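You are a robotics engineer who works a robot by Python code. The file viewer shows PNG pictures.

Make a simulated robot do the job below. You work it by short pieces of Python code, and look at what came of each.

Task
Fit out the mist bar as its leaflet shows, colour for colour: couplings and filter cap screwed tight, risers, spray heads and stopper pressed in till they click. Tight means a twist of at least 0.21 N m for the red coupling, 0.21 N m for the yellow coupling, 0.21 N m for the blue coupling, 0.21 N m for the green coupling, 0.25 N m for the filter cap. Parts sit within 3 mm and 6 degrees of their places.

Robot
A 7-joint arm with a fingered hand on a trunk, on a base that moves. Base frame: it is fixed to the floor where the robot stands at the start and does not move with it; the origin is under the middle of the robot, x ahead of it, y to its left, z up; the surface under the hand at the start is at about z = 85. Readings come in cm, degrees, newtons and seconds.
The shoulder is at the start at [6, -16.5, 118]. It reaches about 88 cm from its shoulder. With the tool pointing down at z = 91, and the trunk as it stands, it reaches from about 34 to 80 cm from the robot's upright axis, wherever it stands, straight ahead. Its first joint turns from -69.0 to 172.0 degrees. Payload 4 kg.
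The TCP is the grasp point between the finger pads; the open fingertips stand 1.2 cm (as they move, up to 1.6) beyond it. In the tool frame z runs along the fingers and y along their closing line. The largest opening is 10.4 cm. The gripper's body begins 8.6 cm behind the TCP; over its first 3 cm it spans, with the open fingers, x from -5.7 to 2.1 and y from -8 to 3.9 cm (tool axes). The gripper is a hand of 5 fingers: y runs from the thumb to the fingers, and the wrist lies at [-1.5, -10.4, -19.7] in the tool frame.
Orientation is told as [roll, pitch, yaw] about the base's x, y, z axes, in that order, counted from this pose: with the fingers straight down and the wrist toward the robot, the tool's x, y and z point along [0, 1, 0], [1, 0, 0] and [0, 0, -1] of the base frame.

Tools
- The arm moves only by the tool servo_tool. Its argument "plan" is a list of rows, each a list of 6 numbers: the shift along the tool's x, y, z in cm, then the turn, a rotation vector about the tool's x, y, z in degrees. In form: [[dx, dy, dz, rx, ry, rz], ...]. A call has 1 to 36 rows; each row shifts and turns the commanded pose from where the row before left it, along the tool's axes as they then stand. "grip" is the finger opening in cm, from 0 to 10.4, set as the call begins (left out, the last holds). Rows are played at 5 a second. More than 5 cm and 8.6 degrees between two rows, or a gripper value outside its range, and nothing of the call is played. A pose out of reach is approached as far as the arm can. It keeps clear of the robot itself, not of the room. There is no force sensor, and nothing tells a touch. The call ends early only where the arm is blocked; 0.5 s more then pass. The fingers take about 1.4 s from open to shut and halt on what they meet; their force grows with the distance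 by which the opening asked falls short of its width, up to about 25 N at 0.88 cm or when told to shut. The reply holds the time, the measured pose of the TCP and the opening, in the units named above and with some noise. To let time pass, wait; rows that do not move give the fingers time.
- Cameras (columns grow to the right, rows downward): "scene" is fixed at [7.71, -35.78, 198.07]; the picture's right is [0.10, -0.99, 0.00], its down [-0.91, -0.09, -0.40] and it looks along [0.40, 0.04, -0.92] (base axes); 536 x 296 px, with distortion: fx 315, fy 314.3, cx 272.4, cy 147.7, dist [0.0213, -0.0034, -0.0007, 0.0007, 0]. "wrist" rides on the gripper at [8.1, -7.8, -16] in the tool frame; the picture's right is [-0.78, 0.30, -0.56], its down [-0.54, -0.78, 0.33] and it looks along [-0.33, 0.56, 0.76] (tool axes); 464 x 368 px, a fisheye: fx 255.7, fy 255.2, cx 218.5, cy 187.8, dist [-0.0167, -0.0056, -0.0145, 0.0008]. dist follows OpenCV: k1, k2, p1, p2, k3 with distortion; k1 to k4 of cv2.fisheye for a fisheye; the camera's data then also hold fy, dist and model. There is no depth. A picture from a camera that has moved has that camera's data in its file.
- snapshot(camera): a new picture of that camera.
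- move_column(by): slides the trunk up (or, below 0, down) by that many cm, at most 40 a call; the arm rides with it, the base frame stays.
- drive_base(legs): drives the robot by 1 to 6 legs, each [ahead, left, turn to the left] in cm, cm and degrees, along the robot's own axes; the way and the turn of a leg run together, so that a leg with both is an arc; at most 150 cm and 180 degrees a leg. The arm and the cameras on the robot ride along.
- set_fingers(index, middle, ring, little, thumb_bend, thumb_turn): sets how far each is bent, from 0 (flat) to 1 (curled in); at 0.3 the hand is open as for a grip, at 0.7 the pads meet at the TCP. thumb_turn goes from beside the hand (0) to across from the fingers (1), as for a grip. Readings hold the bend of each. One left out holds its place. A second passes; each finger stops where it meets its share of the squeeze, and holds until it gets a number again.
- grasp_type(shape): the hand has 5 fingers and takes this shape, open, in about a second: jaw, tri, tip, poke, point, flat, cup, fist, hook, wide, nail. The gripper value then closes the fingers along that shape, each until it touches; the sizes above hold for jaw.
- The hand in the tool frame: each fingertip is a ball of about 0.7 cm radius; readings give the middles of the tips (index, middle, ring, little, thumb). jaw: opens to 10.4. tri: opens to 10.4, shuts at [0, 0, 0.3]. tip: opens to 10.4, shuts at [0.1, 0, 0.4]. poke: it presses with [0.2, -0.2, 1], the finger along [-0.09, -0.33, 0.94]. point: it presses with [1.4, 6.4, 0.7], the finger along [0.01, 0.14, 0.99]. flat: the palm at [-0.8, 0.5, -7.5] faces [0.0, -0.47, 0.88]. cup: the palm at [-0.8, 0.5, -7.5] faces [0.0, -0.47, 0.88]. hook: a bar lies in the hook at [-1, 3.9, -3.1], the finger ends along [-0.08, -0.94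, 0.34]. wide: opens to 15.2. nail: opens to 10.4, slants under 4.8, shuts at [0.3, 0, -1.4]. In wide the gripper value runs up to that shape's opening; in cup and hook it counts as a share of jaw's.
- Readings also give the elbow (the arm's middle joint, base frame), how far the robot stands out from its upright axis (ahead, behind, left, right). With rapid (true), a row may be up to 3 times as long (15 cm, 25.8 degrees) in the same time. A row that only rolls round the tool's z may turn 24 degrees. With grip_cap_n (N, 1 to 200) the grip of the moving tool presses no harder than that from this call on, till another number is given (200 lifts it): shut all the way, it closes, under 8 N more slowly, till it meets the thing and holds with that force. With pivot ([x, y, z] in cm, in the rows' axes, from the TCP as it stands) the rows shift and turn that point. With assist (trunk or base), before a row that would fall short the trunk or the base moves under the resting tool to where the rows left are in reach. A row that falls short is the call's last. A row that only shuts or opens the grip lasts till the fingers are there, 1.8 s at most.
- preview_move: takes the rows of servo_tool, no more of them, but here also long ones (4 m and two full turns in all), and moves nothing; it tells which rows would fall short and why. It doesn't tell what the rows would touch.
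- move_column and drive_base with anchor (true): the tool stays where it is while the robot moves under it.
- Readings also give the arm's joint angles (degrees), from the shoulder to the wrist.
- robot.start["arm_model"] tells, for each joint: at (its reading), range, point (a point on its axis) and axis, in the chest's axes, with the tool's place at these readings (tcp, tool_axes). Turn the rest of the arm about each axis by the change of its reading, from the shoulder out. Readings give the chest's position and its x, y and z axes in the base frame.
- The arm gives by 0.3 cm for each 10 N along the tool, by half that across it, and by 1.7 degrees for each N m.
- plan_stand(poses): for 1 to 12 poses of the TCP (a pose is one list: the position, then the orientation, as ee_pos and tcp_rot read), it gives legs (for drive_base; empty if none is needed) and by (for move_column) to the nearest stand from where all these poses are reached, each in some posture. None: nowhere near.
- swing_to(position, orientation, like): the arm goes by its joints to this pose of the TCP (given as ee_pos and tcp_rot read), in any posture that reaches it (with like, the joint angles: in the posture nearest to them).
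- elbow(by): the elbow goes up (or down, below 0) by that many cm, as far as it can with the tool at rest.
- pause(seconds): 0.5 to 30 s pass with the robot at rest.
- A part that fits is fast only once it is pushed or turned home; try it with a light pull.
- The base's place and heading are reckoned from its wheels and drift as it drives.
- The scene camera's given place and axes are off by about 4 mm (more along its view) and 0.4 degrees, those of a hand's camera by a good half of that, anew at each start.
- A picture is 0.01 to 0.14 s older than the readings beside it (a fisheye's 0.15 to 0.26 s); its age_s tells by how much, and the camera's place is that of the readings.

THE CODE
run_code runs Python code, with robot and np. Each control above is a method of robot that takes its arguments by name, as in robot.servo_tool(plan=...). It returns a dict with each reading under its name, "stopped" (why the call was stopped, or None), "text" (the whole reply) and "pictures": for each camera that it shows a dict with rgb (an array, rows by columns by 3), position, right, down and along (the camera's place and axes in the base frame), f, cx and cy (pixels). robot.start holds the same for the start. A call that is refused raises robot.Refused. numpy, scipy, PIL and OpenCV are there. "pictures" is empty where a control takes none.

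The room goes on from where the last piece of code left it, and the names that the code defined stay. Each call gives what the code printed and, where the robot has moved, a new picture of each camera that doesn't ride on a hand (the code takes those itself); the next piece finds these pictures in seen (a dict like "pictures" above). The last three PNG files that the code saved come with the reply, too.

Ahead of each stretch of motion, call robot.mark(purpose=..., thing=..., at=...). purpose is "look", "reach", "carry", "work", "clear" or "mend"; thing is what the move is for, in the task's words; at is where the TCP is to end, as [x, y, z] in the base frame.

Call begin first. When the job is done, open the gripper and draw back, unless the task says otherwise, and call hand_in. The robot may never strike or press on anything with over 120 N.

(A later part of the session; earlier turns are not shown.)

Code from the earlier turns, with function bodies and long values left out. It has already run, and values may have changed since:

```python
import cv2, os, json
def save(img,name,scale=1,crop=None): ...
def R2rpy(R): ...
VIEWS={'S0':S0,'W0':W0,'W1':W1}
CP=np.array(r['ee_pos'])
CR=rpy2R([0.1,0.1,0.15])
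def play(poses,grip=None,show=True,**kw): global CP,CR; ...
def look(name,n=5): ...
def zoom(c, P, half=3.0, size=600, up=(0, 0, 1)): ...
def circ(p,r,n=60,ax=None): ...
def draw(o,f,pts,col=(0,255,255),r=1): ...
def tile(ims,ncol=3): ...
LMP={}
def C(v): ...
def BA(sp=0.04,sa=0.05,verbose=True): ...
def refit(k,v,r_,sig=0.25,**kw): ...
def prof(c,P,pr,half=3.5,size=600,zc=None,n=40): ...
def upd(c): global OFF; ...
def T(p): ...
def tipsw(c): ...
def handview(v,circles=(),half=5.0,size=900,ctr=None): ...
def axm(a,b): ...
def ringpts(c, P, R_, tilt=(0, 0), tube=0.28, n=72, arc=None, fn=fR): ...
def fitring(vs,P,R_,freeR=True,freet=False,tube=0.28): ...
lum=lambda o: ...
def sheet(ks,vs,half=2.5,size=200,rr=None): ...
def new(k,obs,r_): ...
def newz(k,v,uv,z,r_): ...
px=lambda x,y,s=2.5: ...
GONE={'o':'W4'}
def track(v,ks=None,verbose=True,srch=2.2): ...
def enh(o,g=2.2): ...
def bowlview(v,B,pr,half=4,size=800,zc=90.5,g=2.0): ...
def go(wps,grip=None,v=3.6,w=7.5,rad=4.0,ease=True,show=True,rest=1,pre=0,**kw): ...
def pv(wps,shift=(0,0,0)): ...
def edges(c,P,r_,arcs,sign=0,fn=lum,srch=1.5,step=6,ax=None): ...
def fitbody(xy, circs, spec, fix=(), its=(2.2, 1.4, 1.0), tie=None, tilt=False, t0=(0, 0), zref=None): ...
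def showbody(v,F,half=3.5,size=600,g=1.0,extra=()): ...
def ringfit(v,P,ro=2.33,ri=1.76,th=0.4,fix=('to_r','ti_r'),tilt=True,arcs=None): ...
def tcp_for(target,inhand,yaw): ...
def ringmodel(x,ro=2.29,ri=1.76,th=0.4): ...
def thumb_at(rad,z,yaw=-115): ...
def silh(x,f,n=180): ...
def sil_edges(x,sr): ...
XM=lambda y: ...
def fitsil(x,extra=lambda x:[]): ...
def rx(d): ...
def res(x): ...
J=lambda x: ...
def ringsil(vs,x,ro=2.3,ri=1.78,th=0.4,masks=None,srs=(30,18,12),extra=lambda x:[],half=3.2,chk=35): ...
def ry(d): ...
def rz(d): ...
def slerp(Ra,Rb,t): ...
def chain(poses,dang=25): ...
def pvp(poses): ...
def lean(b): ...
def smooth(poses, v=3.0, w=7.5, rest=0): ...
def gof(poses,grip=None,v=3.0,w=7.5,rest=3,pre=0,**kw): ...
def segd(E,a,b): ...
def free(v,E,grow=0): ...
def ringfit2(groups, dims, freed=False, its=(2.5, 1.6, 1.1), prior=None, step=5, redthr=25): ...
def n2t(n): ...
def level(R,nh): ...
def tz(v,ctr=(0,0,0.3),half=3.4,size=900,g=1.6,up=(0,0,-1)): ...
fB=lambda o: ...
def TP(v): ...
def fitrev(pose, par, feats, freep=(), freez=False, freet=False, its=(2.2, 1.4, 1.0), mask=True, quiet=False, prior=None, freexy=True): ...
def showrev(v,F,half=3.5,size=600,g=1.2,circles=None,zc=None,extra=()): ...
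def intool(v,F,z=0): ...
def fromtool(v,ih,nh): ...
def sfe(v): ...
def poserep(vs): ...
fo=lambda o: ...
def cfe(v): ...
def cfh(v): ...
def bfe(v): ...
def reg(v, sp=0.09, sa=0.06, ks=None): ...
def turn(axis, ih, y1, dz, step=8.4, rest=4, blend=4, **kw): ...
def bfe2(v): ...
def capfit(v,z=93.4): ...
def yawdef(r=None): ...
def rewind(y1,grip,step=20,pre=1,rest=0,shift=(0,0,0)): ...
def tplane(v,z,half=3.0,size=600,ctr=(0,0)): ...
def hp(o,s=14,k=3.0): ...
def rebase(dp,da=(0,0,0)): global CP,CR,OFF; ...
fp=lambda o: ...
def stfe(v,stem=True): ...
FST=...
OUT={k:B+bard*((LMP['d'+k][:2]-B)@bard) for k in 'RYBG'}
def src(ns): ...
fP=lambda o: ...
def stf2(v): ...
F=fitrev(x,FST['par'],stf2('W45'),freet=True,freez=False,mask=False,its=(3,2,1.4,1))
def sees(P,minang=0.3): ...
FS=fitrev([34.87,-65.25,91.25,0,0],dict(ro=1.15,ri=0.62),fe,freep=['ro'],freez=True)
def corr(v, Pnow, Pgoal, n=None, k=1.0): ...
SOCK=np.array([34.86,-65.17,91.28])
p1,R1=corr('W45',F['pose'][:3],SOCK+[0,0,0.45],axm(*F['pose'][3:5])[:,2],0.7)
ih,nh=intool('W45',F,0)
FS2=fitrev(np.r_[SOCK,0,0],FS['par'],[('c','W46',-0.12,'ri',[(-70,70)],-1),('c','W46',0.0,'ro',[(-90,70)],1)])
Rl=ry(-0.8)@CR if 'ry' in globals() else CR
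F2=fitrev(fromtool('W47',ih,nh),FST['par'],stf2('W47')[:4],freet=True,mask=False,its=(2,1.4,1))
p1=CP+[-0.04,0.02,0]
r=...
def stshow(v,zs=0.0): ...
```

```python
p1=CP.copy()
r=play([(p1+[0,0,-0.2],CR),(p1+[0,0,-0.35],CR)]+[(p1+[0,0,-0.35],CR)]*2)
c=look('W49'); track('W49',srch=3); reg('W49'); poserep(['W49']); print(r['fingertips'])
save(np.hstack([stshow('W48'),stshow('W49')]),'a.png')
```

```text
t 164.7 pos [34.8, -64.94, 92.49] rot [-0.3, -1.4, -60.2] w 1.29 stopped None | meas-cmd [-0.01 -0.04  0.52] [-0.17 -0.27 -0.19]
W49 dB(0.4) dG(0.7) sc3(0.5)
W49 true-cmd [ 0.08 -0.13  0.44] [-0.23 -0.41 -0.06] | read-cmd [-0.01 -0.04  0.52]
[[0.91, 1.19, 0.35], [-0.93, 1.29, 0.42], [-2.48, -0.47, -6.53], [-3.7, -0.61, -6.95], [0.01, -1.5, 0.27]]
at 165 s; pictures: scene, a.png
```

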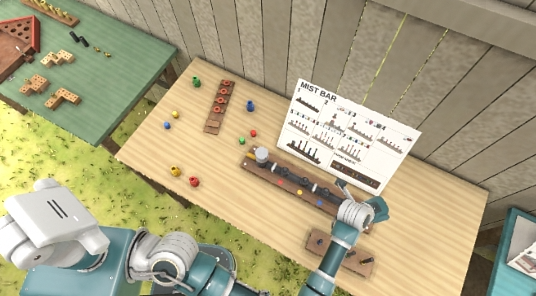

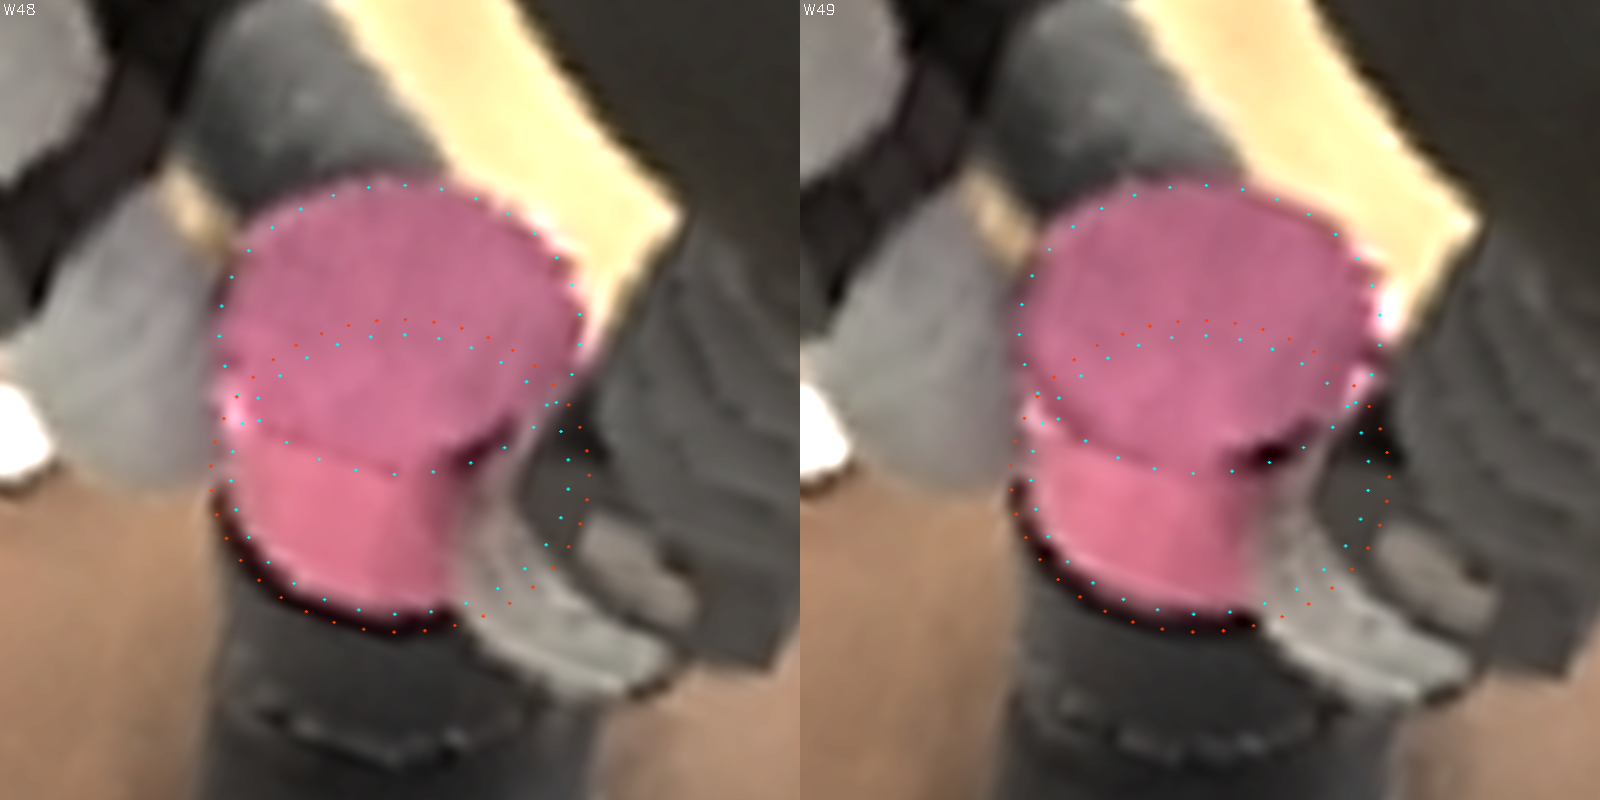

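```python
p1=CP.copy()
r=play([(p1+[0,0,0.35],CR),(p1+[0,0,0.6],CR)])
r=play([(p1+[0,0,0.62],CR)]*2+[(p1+[0,0,0.8],CR),(p1+[0,0,1.0],CR)]+[(p1+[0,0,1.0],CR)]*3,grip_cap_n=2.5)
c=look('W50'); track('W50',srch=3); reg('W50'); poserep(['W50']); print(r['fingertips'])
save(np.hstack([stshow('W49'),stshow('W50')]),'a.png')
```

```text
t 165.3 pos [34.79, -64.96, 92.54] rot [-0.4, -1.1, -60.0] w 1.27 stopped None | meas-cmd [-0.02 -0.06 -0.03] [ 0.04 -0.03  0.  ]
t 167.2 pos [34.89, -65.12, 92.72] rot [-0.4, -0.9, -60.1] w 1.39 stopped None | meas-cmd [ 0.08 -0.22 -0.25] [ 0.22  0.07 -0.1 ]
W50 dB(0.5) dG(0.2) sc3(0.7)
W50 true-cmd [ 0.1  -0.21 -0.3 ] [ 0.06 -0.07 -0.1 ] | read-cmd [ 0.08 -0.22 -0.25]
[[0.89, 1.26, 0.38], [-0.84, 1.37, 0.36], [-2.48, -0.66, -6.12], [-3.64, -0.63, -6.68], [0.05, -1.72, 0.33]]
at 167 s; pictures: scene, a.png
```

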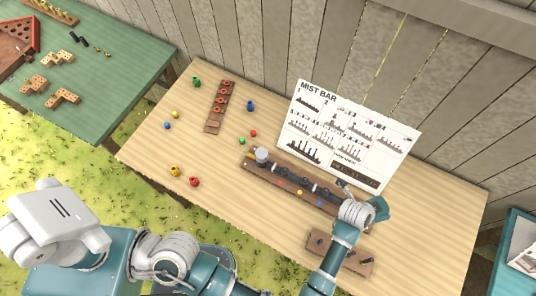

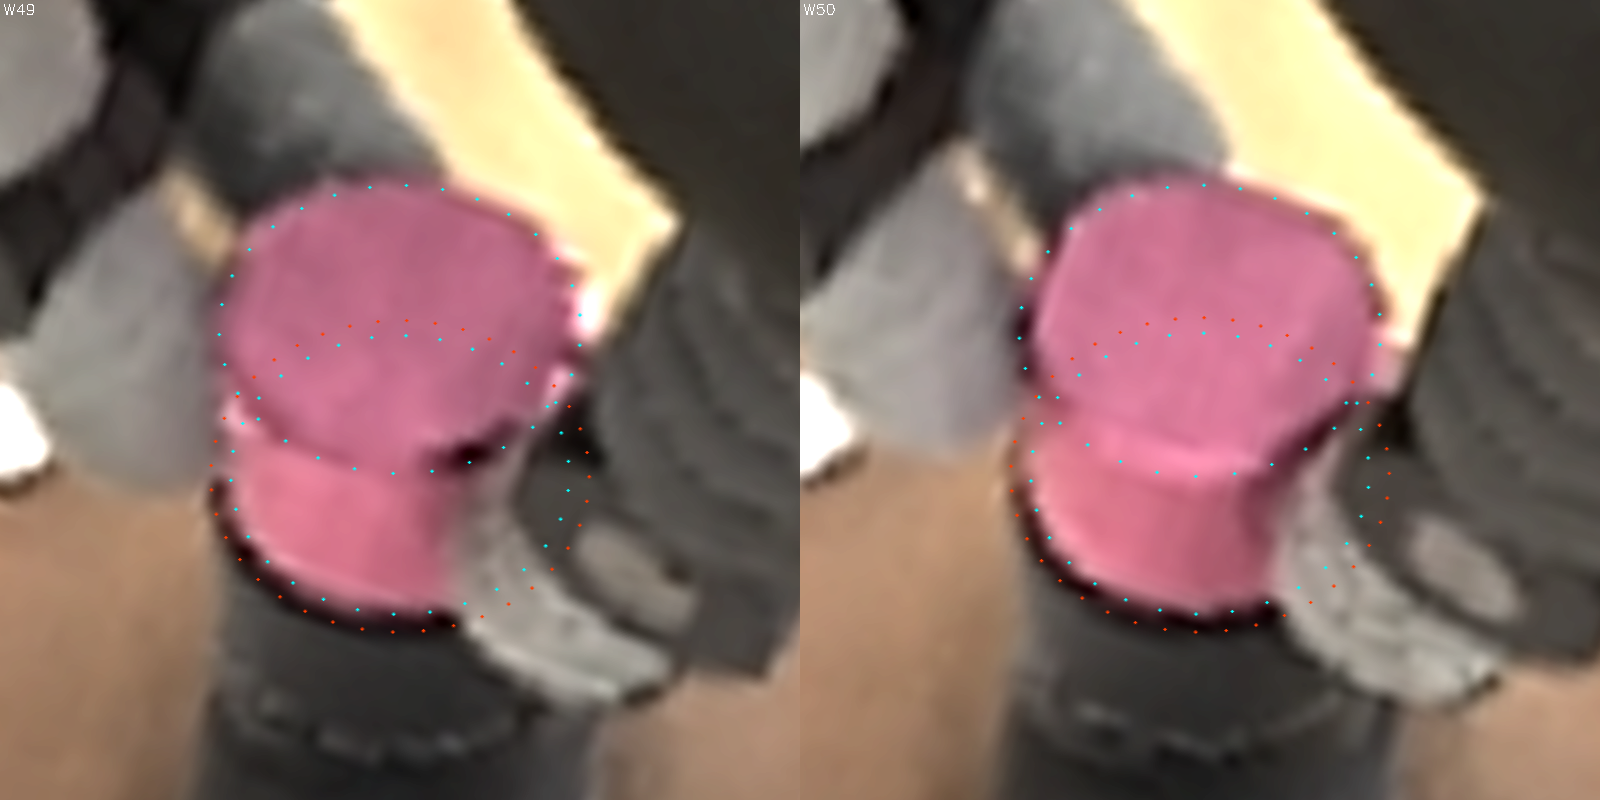

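```python
robot.mark(purpose='clear',thing='stopper',at=[35.2,-64.3,97])
r=play([(CP.copy(),CR)]*2+[(CP+[0,0,0.8],CR),(CP+[0,0,2.4],CR)],grip=3.1,grip_cap_n=4)
w=LMP['w1']; RKY=np.degrees(np.arctan2(*(LMP['w4']-LMP['w1'])[1::-1])); print(RKY)
robot.mark(purpose='reach',thing='washer',at=[float(w[0]),float(w[1]),86.95])
r=go([((35.6,-63.2,100),-57),((52,-28,103),-30),((w[0]-1.0,w[1]-0.9,94.5),RKY),((w[0]-0.03,w[1]+0.08,89.0),RKY)],rest=4,v=4.2)
c=look('W51'); track('W51',srch=3); reg('W51'); poserep(['W51']); print(r['joint angles'],r['fingertips'],r['chest position'])
save(c['rgb'],'a.png',2.5)
o,f,_=zoom(C('W51'),w+[0,0,0.5],4.5,900); save(enh(o,1.4),'b.png')
```

```text
t 169.5 pos [34.97, -65.03, 95.51] rot [-0.4, -1.1, -60.1] w 3.27 stopped None | meas-cmd [ 0.16 -0.13  0.14] [ 0.04 -0.03 -0.1 ]
-7.741426594759915
t 174.7 pos [71.63, -6.59, 89.04] rot [-0.2, -0.2, -7.9] w 3.27 stopped None | meas-cmd [-0.3  -0.1   0.04] [-0.23 -0.17 -0.16]
W51 w1(1.4) w4(1.0) cGh(0.7)
W51 true-cmd [-0.11 -0.06  0.04] [-0.21 -0.14 -0.18] | read-cmd [-0.3  -0.1   0.04]
[97.7, 33.5, -117.2, 89.1, -123.2, 54.8, -99.0] [[0.96, 2.38, 0.42], [-0.96, 2.36, 0.32], [-2.48, -0.81, -5.47], [-3.69, -0.8, -6.2], [0.03, -2.26, 0.23]] [6.42, 4.68, 118.01]
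at 175 s; pictures: scene, a.png, b.png
```

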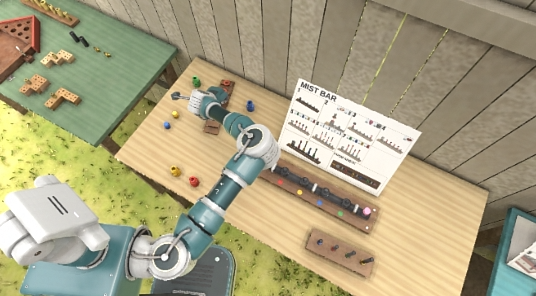

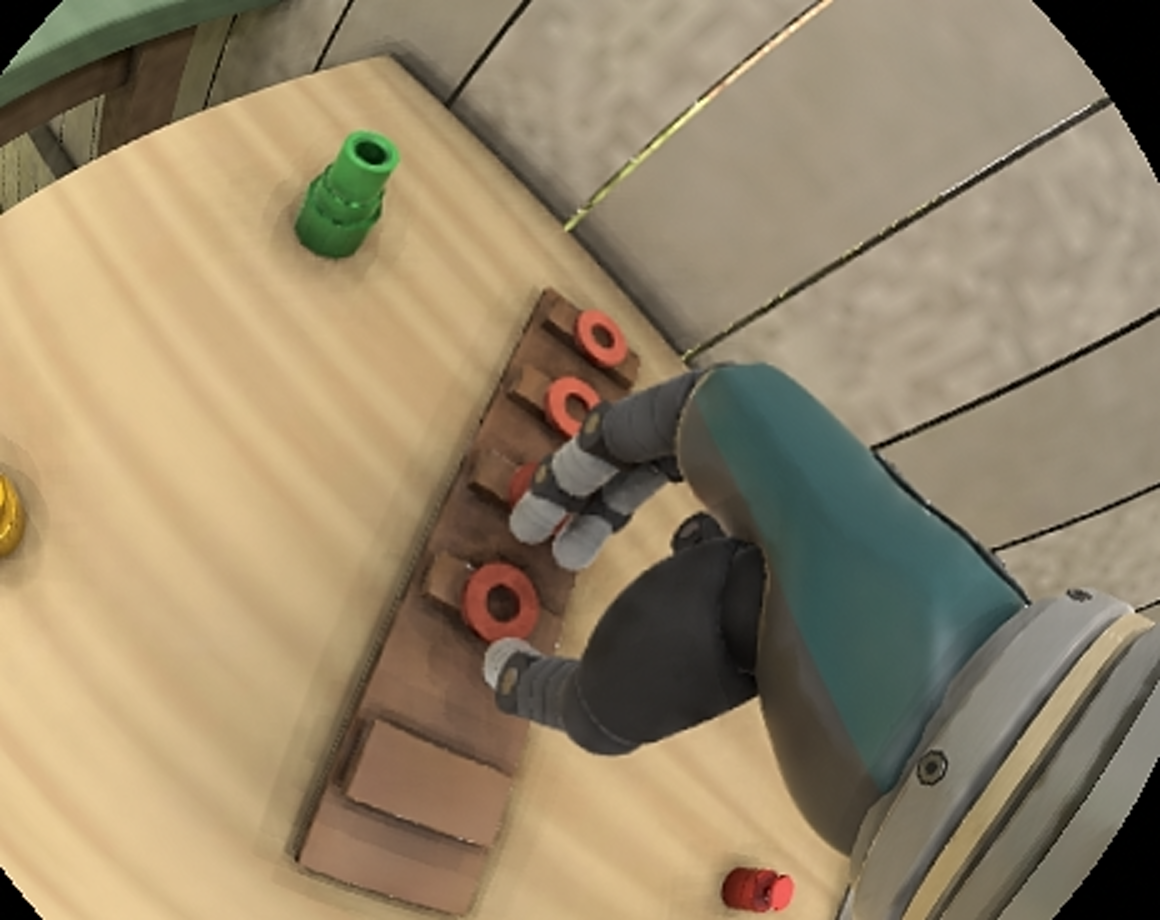

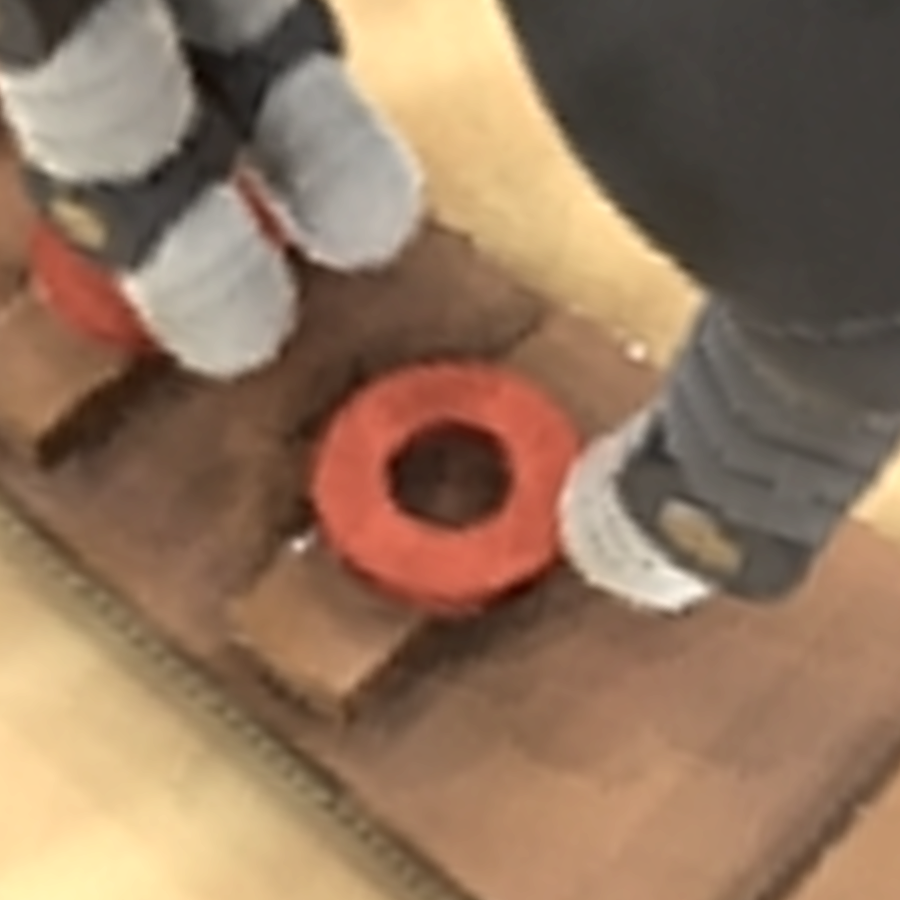

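```python
fW=lambda o:o[...,0]-1.2*o[...,1]
def wfe(v,near=True,arcs=None):
    L=[('c',v,0.0,'ro',[(95,265)],1,fW),('c',v,0.0,'ri',[(-85,85)],-1,fW)]
    if near: L+=[('c',v,'zb','ro',[(-75,75)],1,fW),('c',v,'zb','ri',[(120,240)],-1,fW),('c',v,0.0,'ro',[(-70,70)],1,lum),('c',v,0.0,'ri',[(110,250)],-1,lum)]
    return L
WP=dict(ro=1.39,ri=0.69,zb=-0.33)
for k,vs in [('w1',['W51']),('w2',['W42','W43']),('w3',['W42','W43'])]:
    FW=fitrev(np.r_[LMP[k],0,0],WP,sum([wfe(v) for v in vs],[]),freep=['ro','ri','zb'])
    if k=='w1': FW1=FW; print(intool('W51',FW,0))
save(np.hstack([showrev('W51',FW1,2,700,1.5),showrev('W42',FW,2,700,1.2)]),'a.png')
print(sees(LMP['w1']))
```

```text
pose [71.965 -6.596 86.753] [0. 0.] sd [0.01 0.01 0.   0.   0.  ] {'ro': 1.4, 'ri': 0.65, 'zb': -0.25} e 0.42 n 138
(array([-0.02513001,  0.14545509,  2.28428434]), array([-0.00326285,  0.00297223, -0.99999026]))
pose [76.469 -7.218 86.754] [0. 0.] sd [0.01 0.01 0.   0.   0.  ] {'ro': 1.43, 'ri': 0.6, 'zb': -0.2} e 0.44 n 293
pose [80.939 -7.793 86.757] [0. 0.] sd [0.01 0.01 0.   0.   0.  ] {'ro': 1.42, 'ri': 0.6, 'zb': -0.2} e 0.35 n 295
[('W0', 56.7, 63, 132), ('W1', 57.1, 62, 114), ('W2', 32.9, 59, 142), ('W6', 25.4, 50, 143), ('W7', 41.5, 45, -160), ('W7b', 41.5, 45, -160), ('W29', 44.9, 39, -153), ('W30', 43.4, 38, -153), ('W31', 42.9, 36, -154), ('W33', 47.6, 32, -142), ('W34', 42.3, 36, -153), ('W35', 44.2, 34, -150), ('W36', 42.3, 36, -153), ('W37', 44.1, 33, -150), ('W38', 42.0, 35, -153), ('W42', 24.2, 55, -126), ('W43', 21.7, 50, -126), ('W44', 21.7, 50, -126), ('W51', 21.4, 58, 125)]
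at 175 s; pictures: a.png
```

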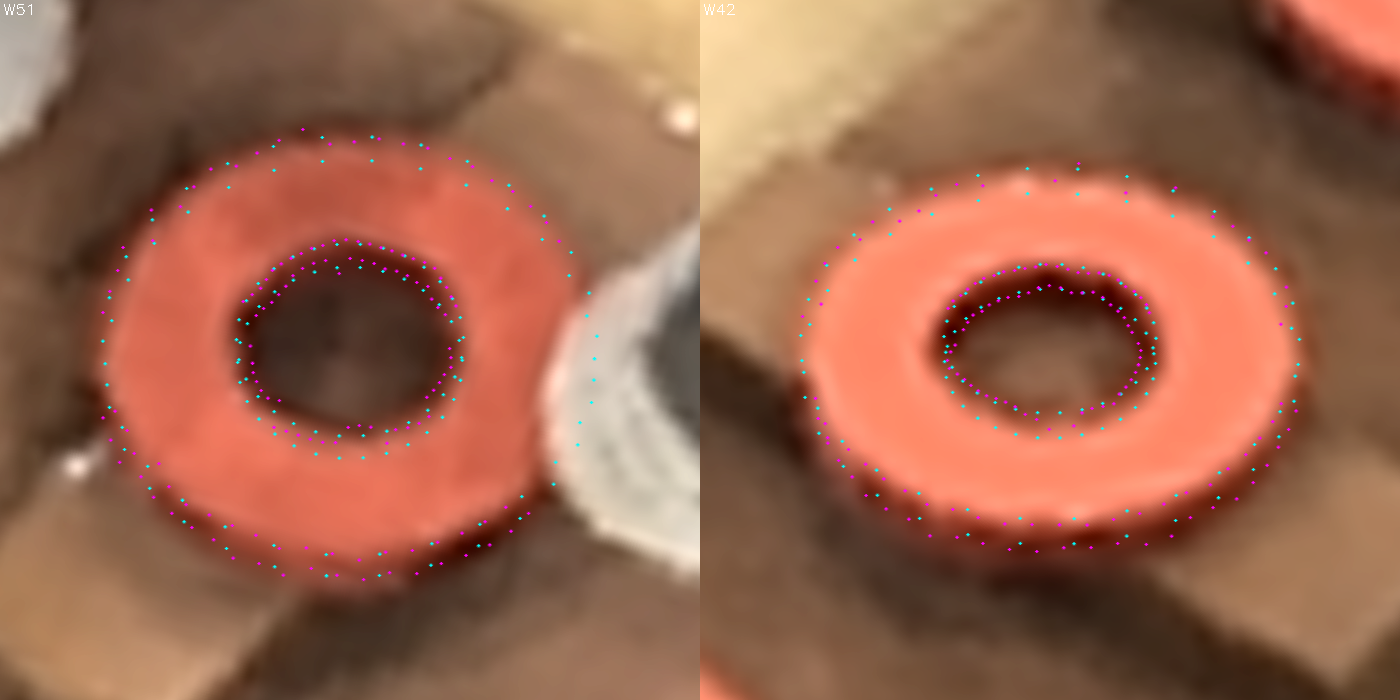

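```python
WP=dict(ro=1.40,ri=0.66,zb=-0.3)
def togrip(v,P,ih):
    # commanded position that brings the seen point P to the place ih in the tool frame
    p,R=TP(v); return VIEWS[v]['CP']+(np.array(P,float)-R@np.array(ih,float)-p)
p1=togrip('W51',FW1['pose'][:3],(0,0.1,0.19)); print(p1)
r=gof([(p1,CR)],v=0.8,rest=2)
c=look('W52',3); F=fitrev(FW1['pose'],WP,wfe('W52')); print(intool('W52',F,0), r['fingertips'])
save(showrev('W52',F,3.5,800,1.5),'a.png')
```

```text
[71.97642729 -6.52423097 86.90595315]
t 176.0 pos [71.77, -6.63, 86.95] rot [-0.2, -0.3, -7.9] w 3.22 stopped None | meas-cmd [-0.21 -0.11  0.04] [-0.24 -0.27 -0.16]
pose [72.133 -6.652 86.753] [0. 0.] sd [0.01 0.01 0.   0.   0.  ] {} e 0.45 n 124
(array([-0.03469294,  0.06388222,  0.17709468]), array([-0.00285267,  0.00468121, -0.99998497])) [[0.96, 2.38, 0.42], [-0.91, 2.24, 0.29], [-2.48, -0.81, -5.47], [-3.69, -0.8, -6.2], [0.03, -2.26, 0.23]]
at 176 s; pictures: scene, a.png
```

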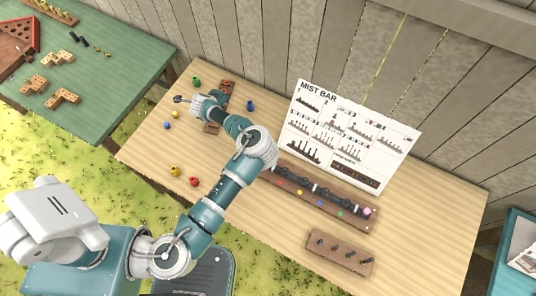

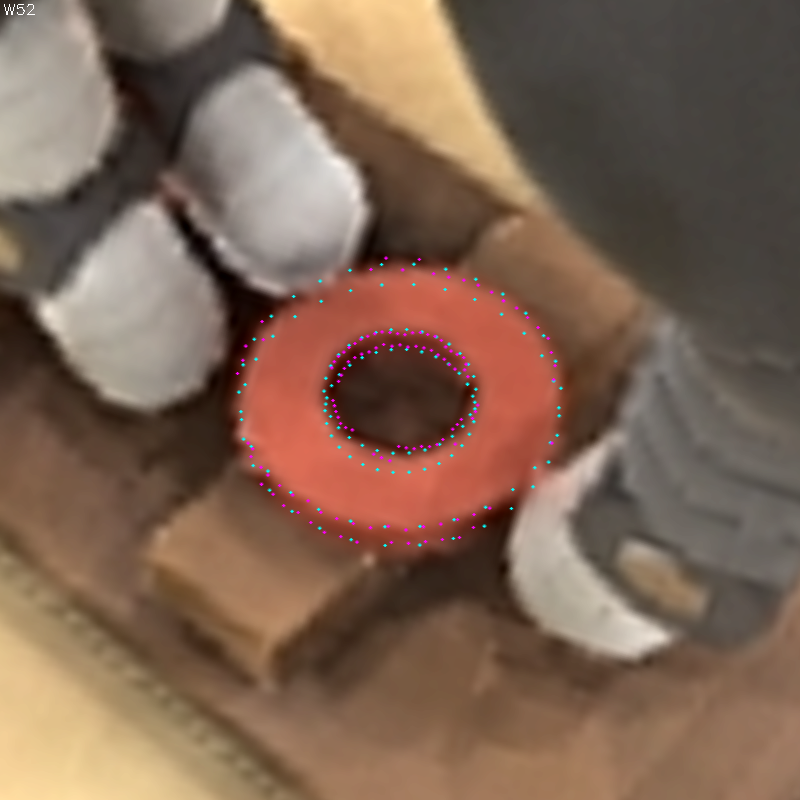

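```python
r=play([(CP.copy(),CR)],grip=0,grip_cap_n=4)
c=look('W53',3); F=fitrev(fromtool('W53',(0,0.05,0.18),(0,0,-1)),WP,wfe('W53'),freet=True); print(intool('W53',F,0), r['fingertips'])
save(showrev('W53',F,3.0,800,1.5),'a.png')
```

```text
t 177.0 pos [71.78, -6.62, 86.94] rot [-0.2, -0.2, -7.9] w 2.17 stopped None | meas-cmd [-0.2  -0.1   0.03] [-0.23 -0.17 -0.16]
pose [71.983 -6.633 86.72 ] [-1.8  5. ] sd [0.01 0.01 0.   1.13 1.47] {} e 0.43 n 109
(array([-0.05381283, -0.08978334,  0.17964533]), array([ 0.04000169,  0.08520363, -0.99556025])) [[0.95, 1.7, 0.4], [-0.92, 1.69, 0.43], [-2.53, -0.76, -5.76], [-3.69, -0.8, -6.2], [0.04, -2.07, 0.34]]
at 177 s; pictures: scene, a.png
```

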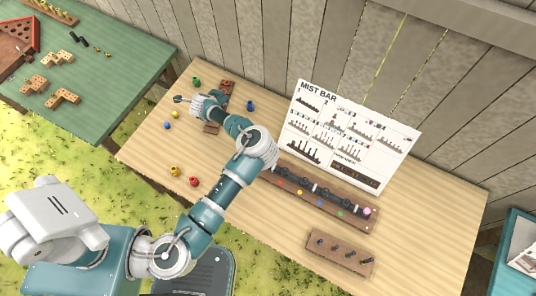

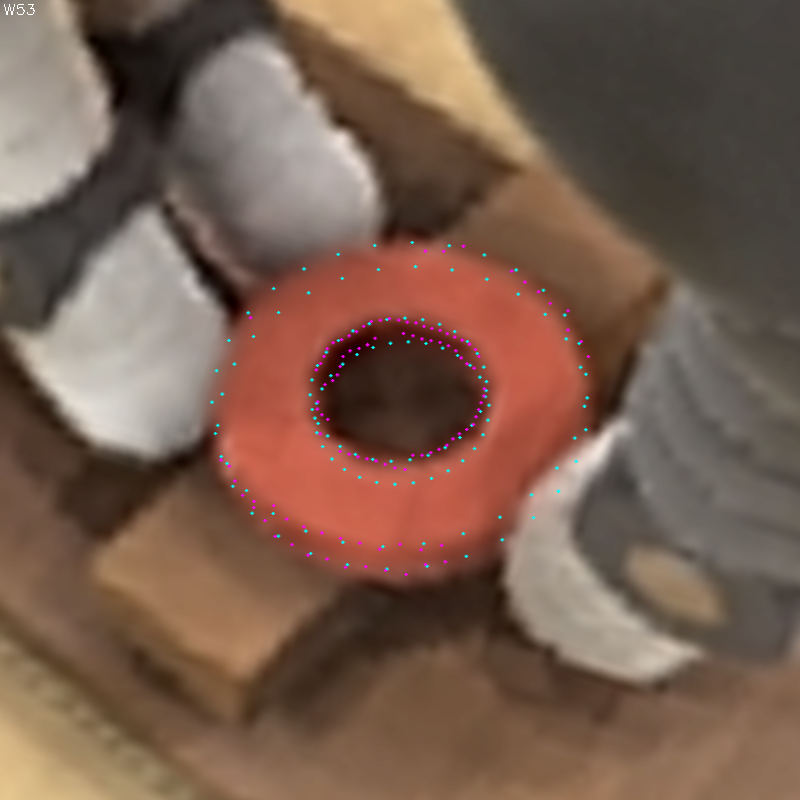

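```python
GONE['w1']='W52'
BY=-22.7
o_=np.array(OUT['R'][:2]); robot.mark(purpose='carry',thing='washer',at=[float(o_[0]),float(o_[1]),91.3])
s=CP.copy()
r=go([((s[0],s[1],93.0),RKY),((57,-24.5,101),-16),((o_[0]+0.6,o_[1]+0.9,100.3),BY),((o_[0]+0.1,o_[1]+0.05,95.5),BY)],rest=4,v=3.8,rad=3.5)
c=look('W54'); track('W54',srch=3); reg('W54'); poserep(['W54']); print(r['joint angles'],r['fingertips'],r['chest position'])
save(c['rgb'],'a.png',2.5)
o,f,_=zoom(C('W54'),np.r_[o_,93],3.5,900); save(enh(o,1.8),'b.png')
```

```text
t 181.0 pos [46.88, -36.66, 95.41] rot [0.0, 0.0, -22.6] w 2.12 stopped None | meas-cmd [-0.06 -0.1  -0.09] [0.  0.  0.1]
W54 w2(0.8) sc1(1.0) sc2(0.8) hG(0.9) hR(0.8) cBh(1.0) dR(0.6) dY(0.6) dB(0.5) dG(0.8) sc4(0.6)
W54 true-cmd [ 0.08 -0.13 -0.1 ] [-0.06 -0.    0.26] | read-cmd [-0.06 -0.1  -0.09]
[123.6, 105.3, -123.1, 127.0, -125.0, 69.8, -129.6] [[0.83, 1.68, 0.46], [-0.92, 1.69, 0.43], [-2.49, -0.57, -6.15], [-3.7, -0.7, -6.72], [-0.07, -2.0, 0.33]] [6.08, 4.51, 117.93]
at 181 s; pictures: scene, a.png, b.png
```

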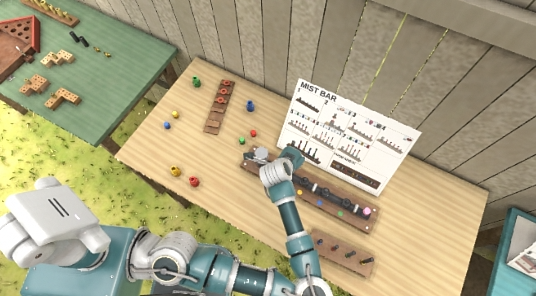

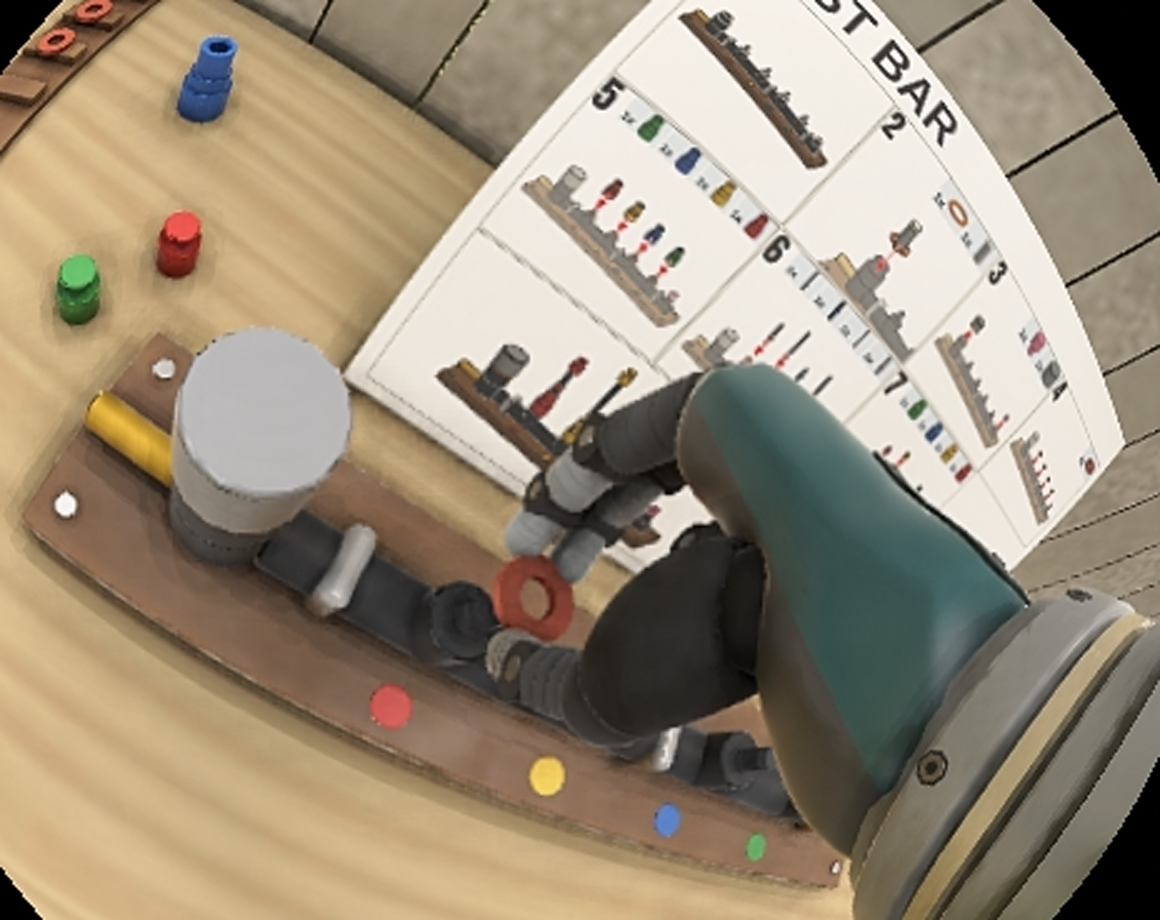

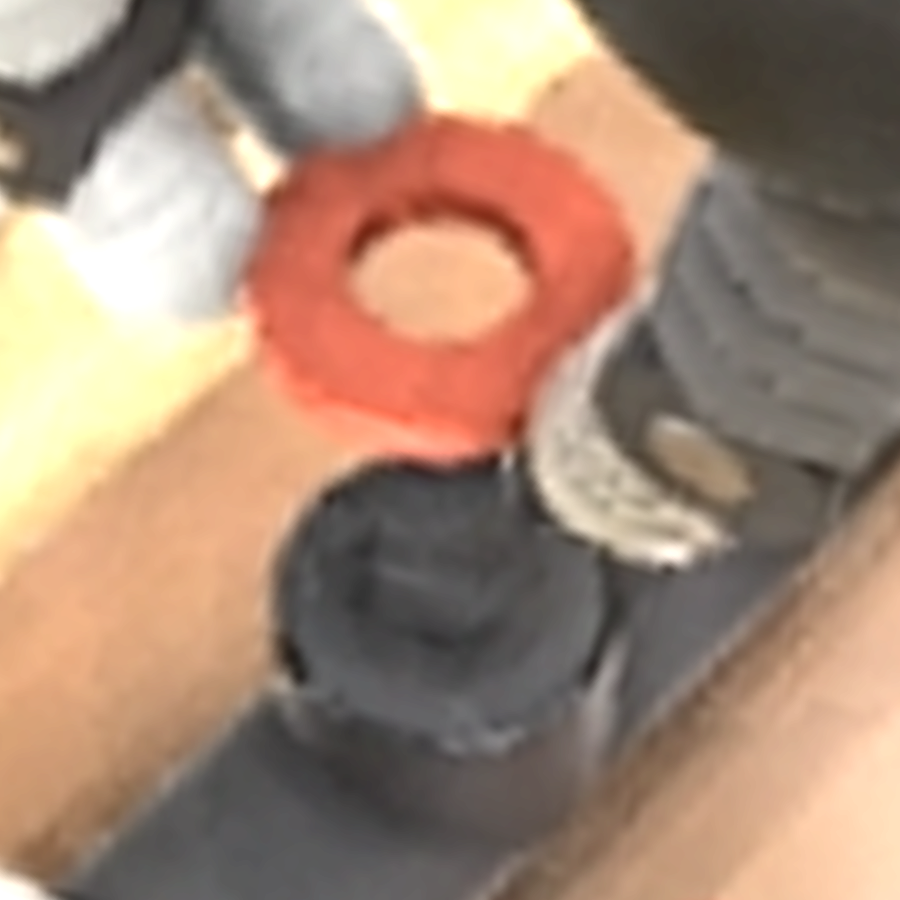

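```python
BA(sp=0.085,sa=0.07,verbose=False); poserep(['W54'])
for k in 'RYBG': print(k,[s for s in sees(np.r_[OUT[k][:2],91.5])])
ims=[]
for k,v in [('R','W54'),('G','W54'),('Y','W41'),('B','W41'),('Y','W17'),('B','W17'),('R','W18'),('Y','W18'),('R','W16'),('Y','W16'),('Y','W19'),('G','W46')]:
    o,f,_=zoom(C(v),np.r_[OUT[k][:2],91.2],2.6,450); o=enh(o,2.3); draw(o,f,circ(np.r_[OUT[k][:2],90.6],1.5,24)); draw(o,f,circ(np.r_[OUT[k][:2],92.6],0.5,16)); cv2.putText(o,k+v,(3,14),0,0.5,(255,0,0),1); ims.append(o)
save(tile(ims,4),'a.png')
```

```text
W54 true-cmd [ 0.08 -0.14 -0.1 ] [-0.05 -0.01  0.26] | read-cmd [-0.06 -0.1  -0.09]
R [('W7', 31.5, 51, 98), ('W7b', 31.5, 51, 98), ('W10', 26.3, 43, 45), ('W16', 31.4, 47, 51), ('W18', 30.7, 30, 35), ('W19', 27.3, 51, 75), ('W20', 26.8, 50, 74), ('W21', 26.0, 49, 74), ('W22', 23.7, 53, 88), ('W23', 20.4, 46, 88), ('W24', 23.5, 53, 88), ('W29', 28.5, 57, 112), ('W30', 26.7, 55, 111), ('W31', 26.0, 53, 112), ('W32', 27.4, 49, 35), ('W33', 22.2, 67, 142), ('W34', 25.5, 52, 110), ('W35', 24.1, 55, 120), ('W36', 25.3, 52, 111), ('W37', 23.7, 55, 120), ('W38', 25.0, 51, 111), ('W40', 26.5, 47, 40), ('W41', 26.6, 47, 37), ('W54', 22.7, 61, 110)]
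Y [('W9', 33.1, 36, 52), ('W10', 32.3, 34, 52), ('W11', 32.2, 33, 52), ('W11b', 32.2, 33, 52), ('W12', 32.0, 40, 44), ('W13', 32.2, 40, 45), ('W14', 31.5, 37, 44), ('W14b', 31.5, 37, 44), ('W15', 33.5, 33, 47), ('W17', 35.1, 19, 43), ('W18', 37.0, 25, 42), ('W19', 33.0, 40, 72), ('W20', 32.5, 39, 72), ('W21', 31.9, 38, 72), ('W22', 28.9, 41, 81), ('W23', 26.3, 34, 80), ('W24', 28.8, 41, 80), ('W32', 32.6, 39, 45), ('W40', 32.0, 37, 48), ('W41', 32.1, 37, 46)]
B [('W9', 39.7, 29, 55), ('W10', 39.0, 27, 55), ('W11', 38.9, 27, 55), ('W11b', 38.9, 27, 55), ('W12', 38.0, 33, 50), ('W13', 38.3, 33, 50), ('W14', 37.8, 30, 50), ('W14b', 37.8, 30, 50), ('W15', 40.1, 27, 51), ('W17', 42.2, 16, 48), ('W18', 43.8, 21, 47), ('W19', 39.4, 32, 71), ('W20', 39.1, 32, 71), ('W21', 38.5, 30, 71), ('W22', 35.2, 33, 77), ('W24', 35.1, 32, 77), ('W32', 38.7, 32, 50), ('W40', 38.5, 30, 53), ('W41', 38.4, 30, 51), ('W45', 21.2, 79, -129), ('W46', 18.7, 80, -129), ('W47', 17.6, 78, -133), ('W48', 17.0, 78, -134), ('W49', 17.0, 78, -135), ('W50', 17.3, 78, -132)]
G [('W9', 46.8, 24, 58), ('W10', 46.2, 23, 57), ('W11', 46.1, 23, 57), ('W11b', 46.1, 23, 57), ('W12', 44.8, 27, 53), ('W13', 45.0, 27, 53), ('W14', 44.7, 25, 53), ('W14b', 44.7, 25, 53), ('W15', 47.2, 22, 54), ('W16', 50.5, 27, 59), ('W17', 49.6, 13, 51), ('W18', 51.1, 18, 50), ('W19', 46.4, 27, 70), ('W20', 46.1, 26, 70), ('W21', 45.6, 25, 70), ('W32', 45.5, 27, 54), ('W40', 45.4, 25, 55), ('W41', 45.3, 25, 54), ('W45', 21.2, 78, 83), ('W46', 19.0, 75, 79), ('W47', 17.9, 74, 83), ('W48', 17.3, 74, 83), ('W49', 17.3, 74, 84), ('W50', 17.5, 74, 82)]
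at 181 s; pictures: a.png
```

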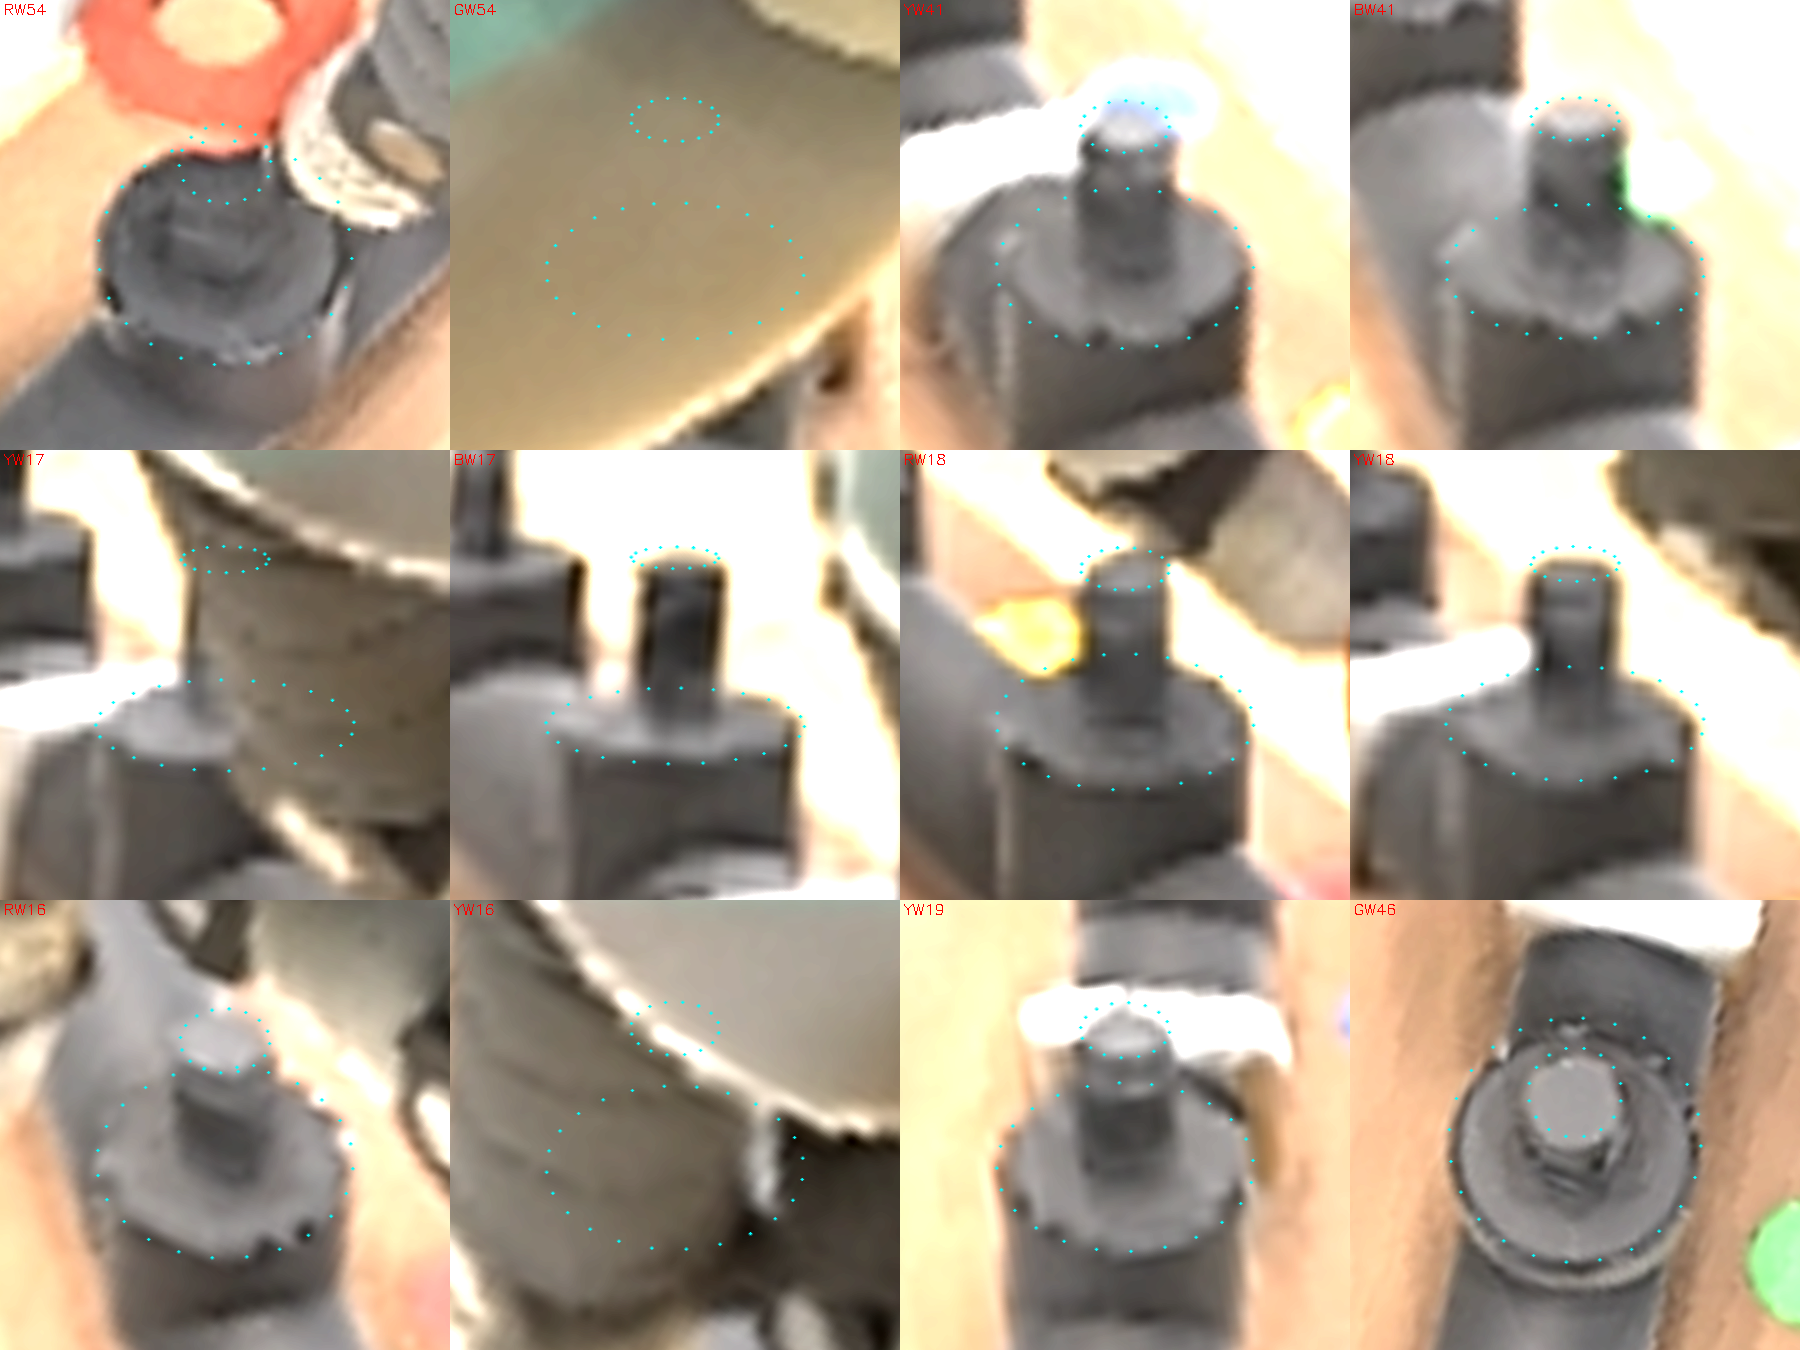

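```python
OP=dict(zb=90.6,rb=1.36,zt=92.58,rt=0.5,rs=0.57,rB=1.5)
res_={}
for k in 'GB':
    vs=['W45','W46','W48','W50'] if k=='G' else ['W45','W46']
    Fo=fitrev([*OUT[k][:2],0,0,0],OP,[('c',v,'zb','rb',[(-130,130)],1) for v in vs]+[('c',v,'zt','rt',[(-180,174)],1) for v in vs],freep=['rb','rt'],its=(1.8,1.3,1))
    res_[k]=Fo; print(k,np.round(Fo['pose'][:2]-LMP['d'+k][:2],3))
for k,vs in [('Y',['W10','W11b','W13','W14b','W19','W20','W22','W24','W32','W40','W41']),('R',['W7b','W16','W19','W22','W24','W29','W30','W34','W36','W40','W41','W54']),('B',['W10','W11b','W13','W14b','W19','W20','W22','W24','W32','W40','W41'])]:
    Fo=fitrev([*OUT[k][:2],0,0,0],dict(OP,rb=1.43),[('c',v,'zb','rb',[(-80,80)],1) for v in vs]+[('s',v,(91.0,91.8),'rs',(-1,1),-1) for v in vs]+[('s',v,(89.9,90.3),'rB',(-1,1),-1) for v in vs],freep=['rb','rs','rB'],its=(1.6,1.2,1))
    res_[k+'2']=Fo; print(k,np.round(Fo['pose'][:2]-LMP['d'+k][:2],3))
print({k:np.round(LMP['d'+k],3) for k in 'RYBG'})
save(tile([showrev('W45',res_['G'],2.2,500,2.2),showrev('W45',res_['B'],2.2,500,2.2),showrev('W22',res_['Y2'],2.2,500,2.2),showrev('W54',res_['R2'],2.2,500,2.5),showrev('W34',res_['R2'],2.2,500,2.2),showrev('W41',res_['R2'],2.2,500,2.2)]),'a.png')
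```

```text
pose [ 37.554 -58.728   0.   ] [0. 0.] sd [0. 0. 0. 0. 0.] {'rb': 1.35, 'rt': 0.51} e 0.31 n 412
G [ 3.117 -1.368]
pose [ 40.688 -51.294   0.   ] [0. 0.] sd [0.01 0.01 0.   0.   0.  ] {'rb': 1.36, 'rt': 0.52} e 0.31 n 199
B [ 3.163 -1.297]
pose [ 43.773 -43.913   0.   ] [0. 0.] sd [0.01 0.02 0.   0.   0.  ] {'rb': 1.28, 'rs': 0.57, 'rB': 1.41} e 0.46 n 438
Y [ 3.133 -1.285]
pose [ 46.856 -36.582   0.   ] [0. 0.] sd [0.01 0.01 0.   0.   0.  ] {'rb': 1.31, 'rs': 0.58, 'rB': 1.44} e 0.43 n 414
R [ 3.135 -1.333]
pose [ 40.665 -51.304   0.   ] [0. 0.] sd [0.01 0.02 0.   0.   0.  ] {'rb': 1.27, 'rs': 0.56, 'rB': 1.41} e 0.44 n 449
B [ 3.141 -1.307]
{'R': array([ 43.721, -35.249,  86.843]), 'Y': array([ 40.64 , -42.628,  86.842]), 'B': array([ 37.525, -49.997,  86.845]), 'G': array([ 34.437, -57.36 ,  86.853])}
at 181 s; pictures: a.png
```

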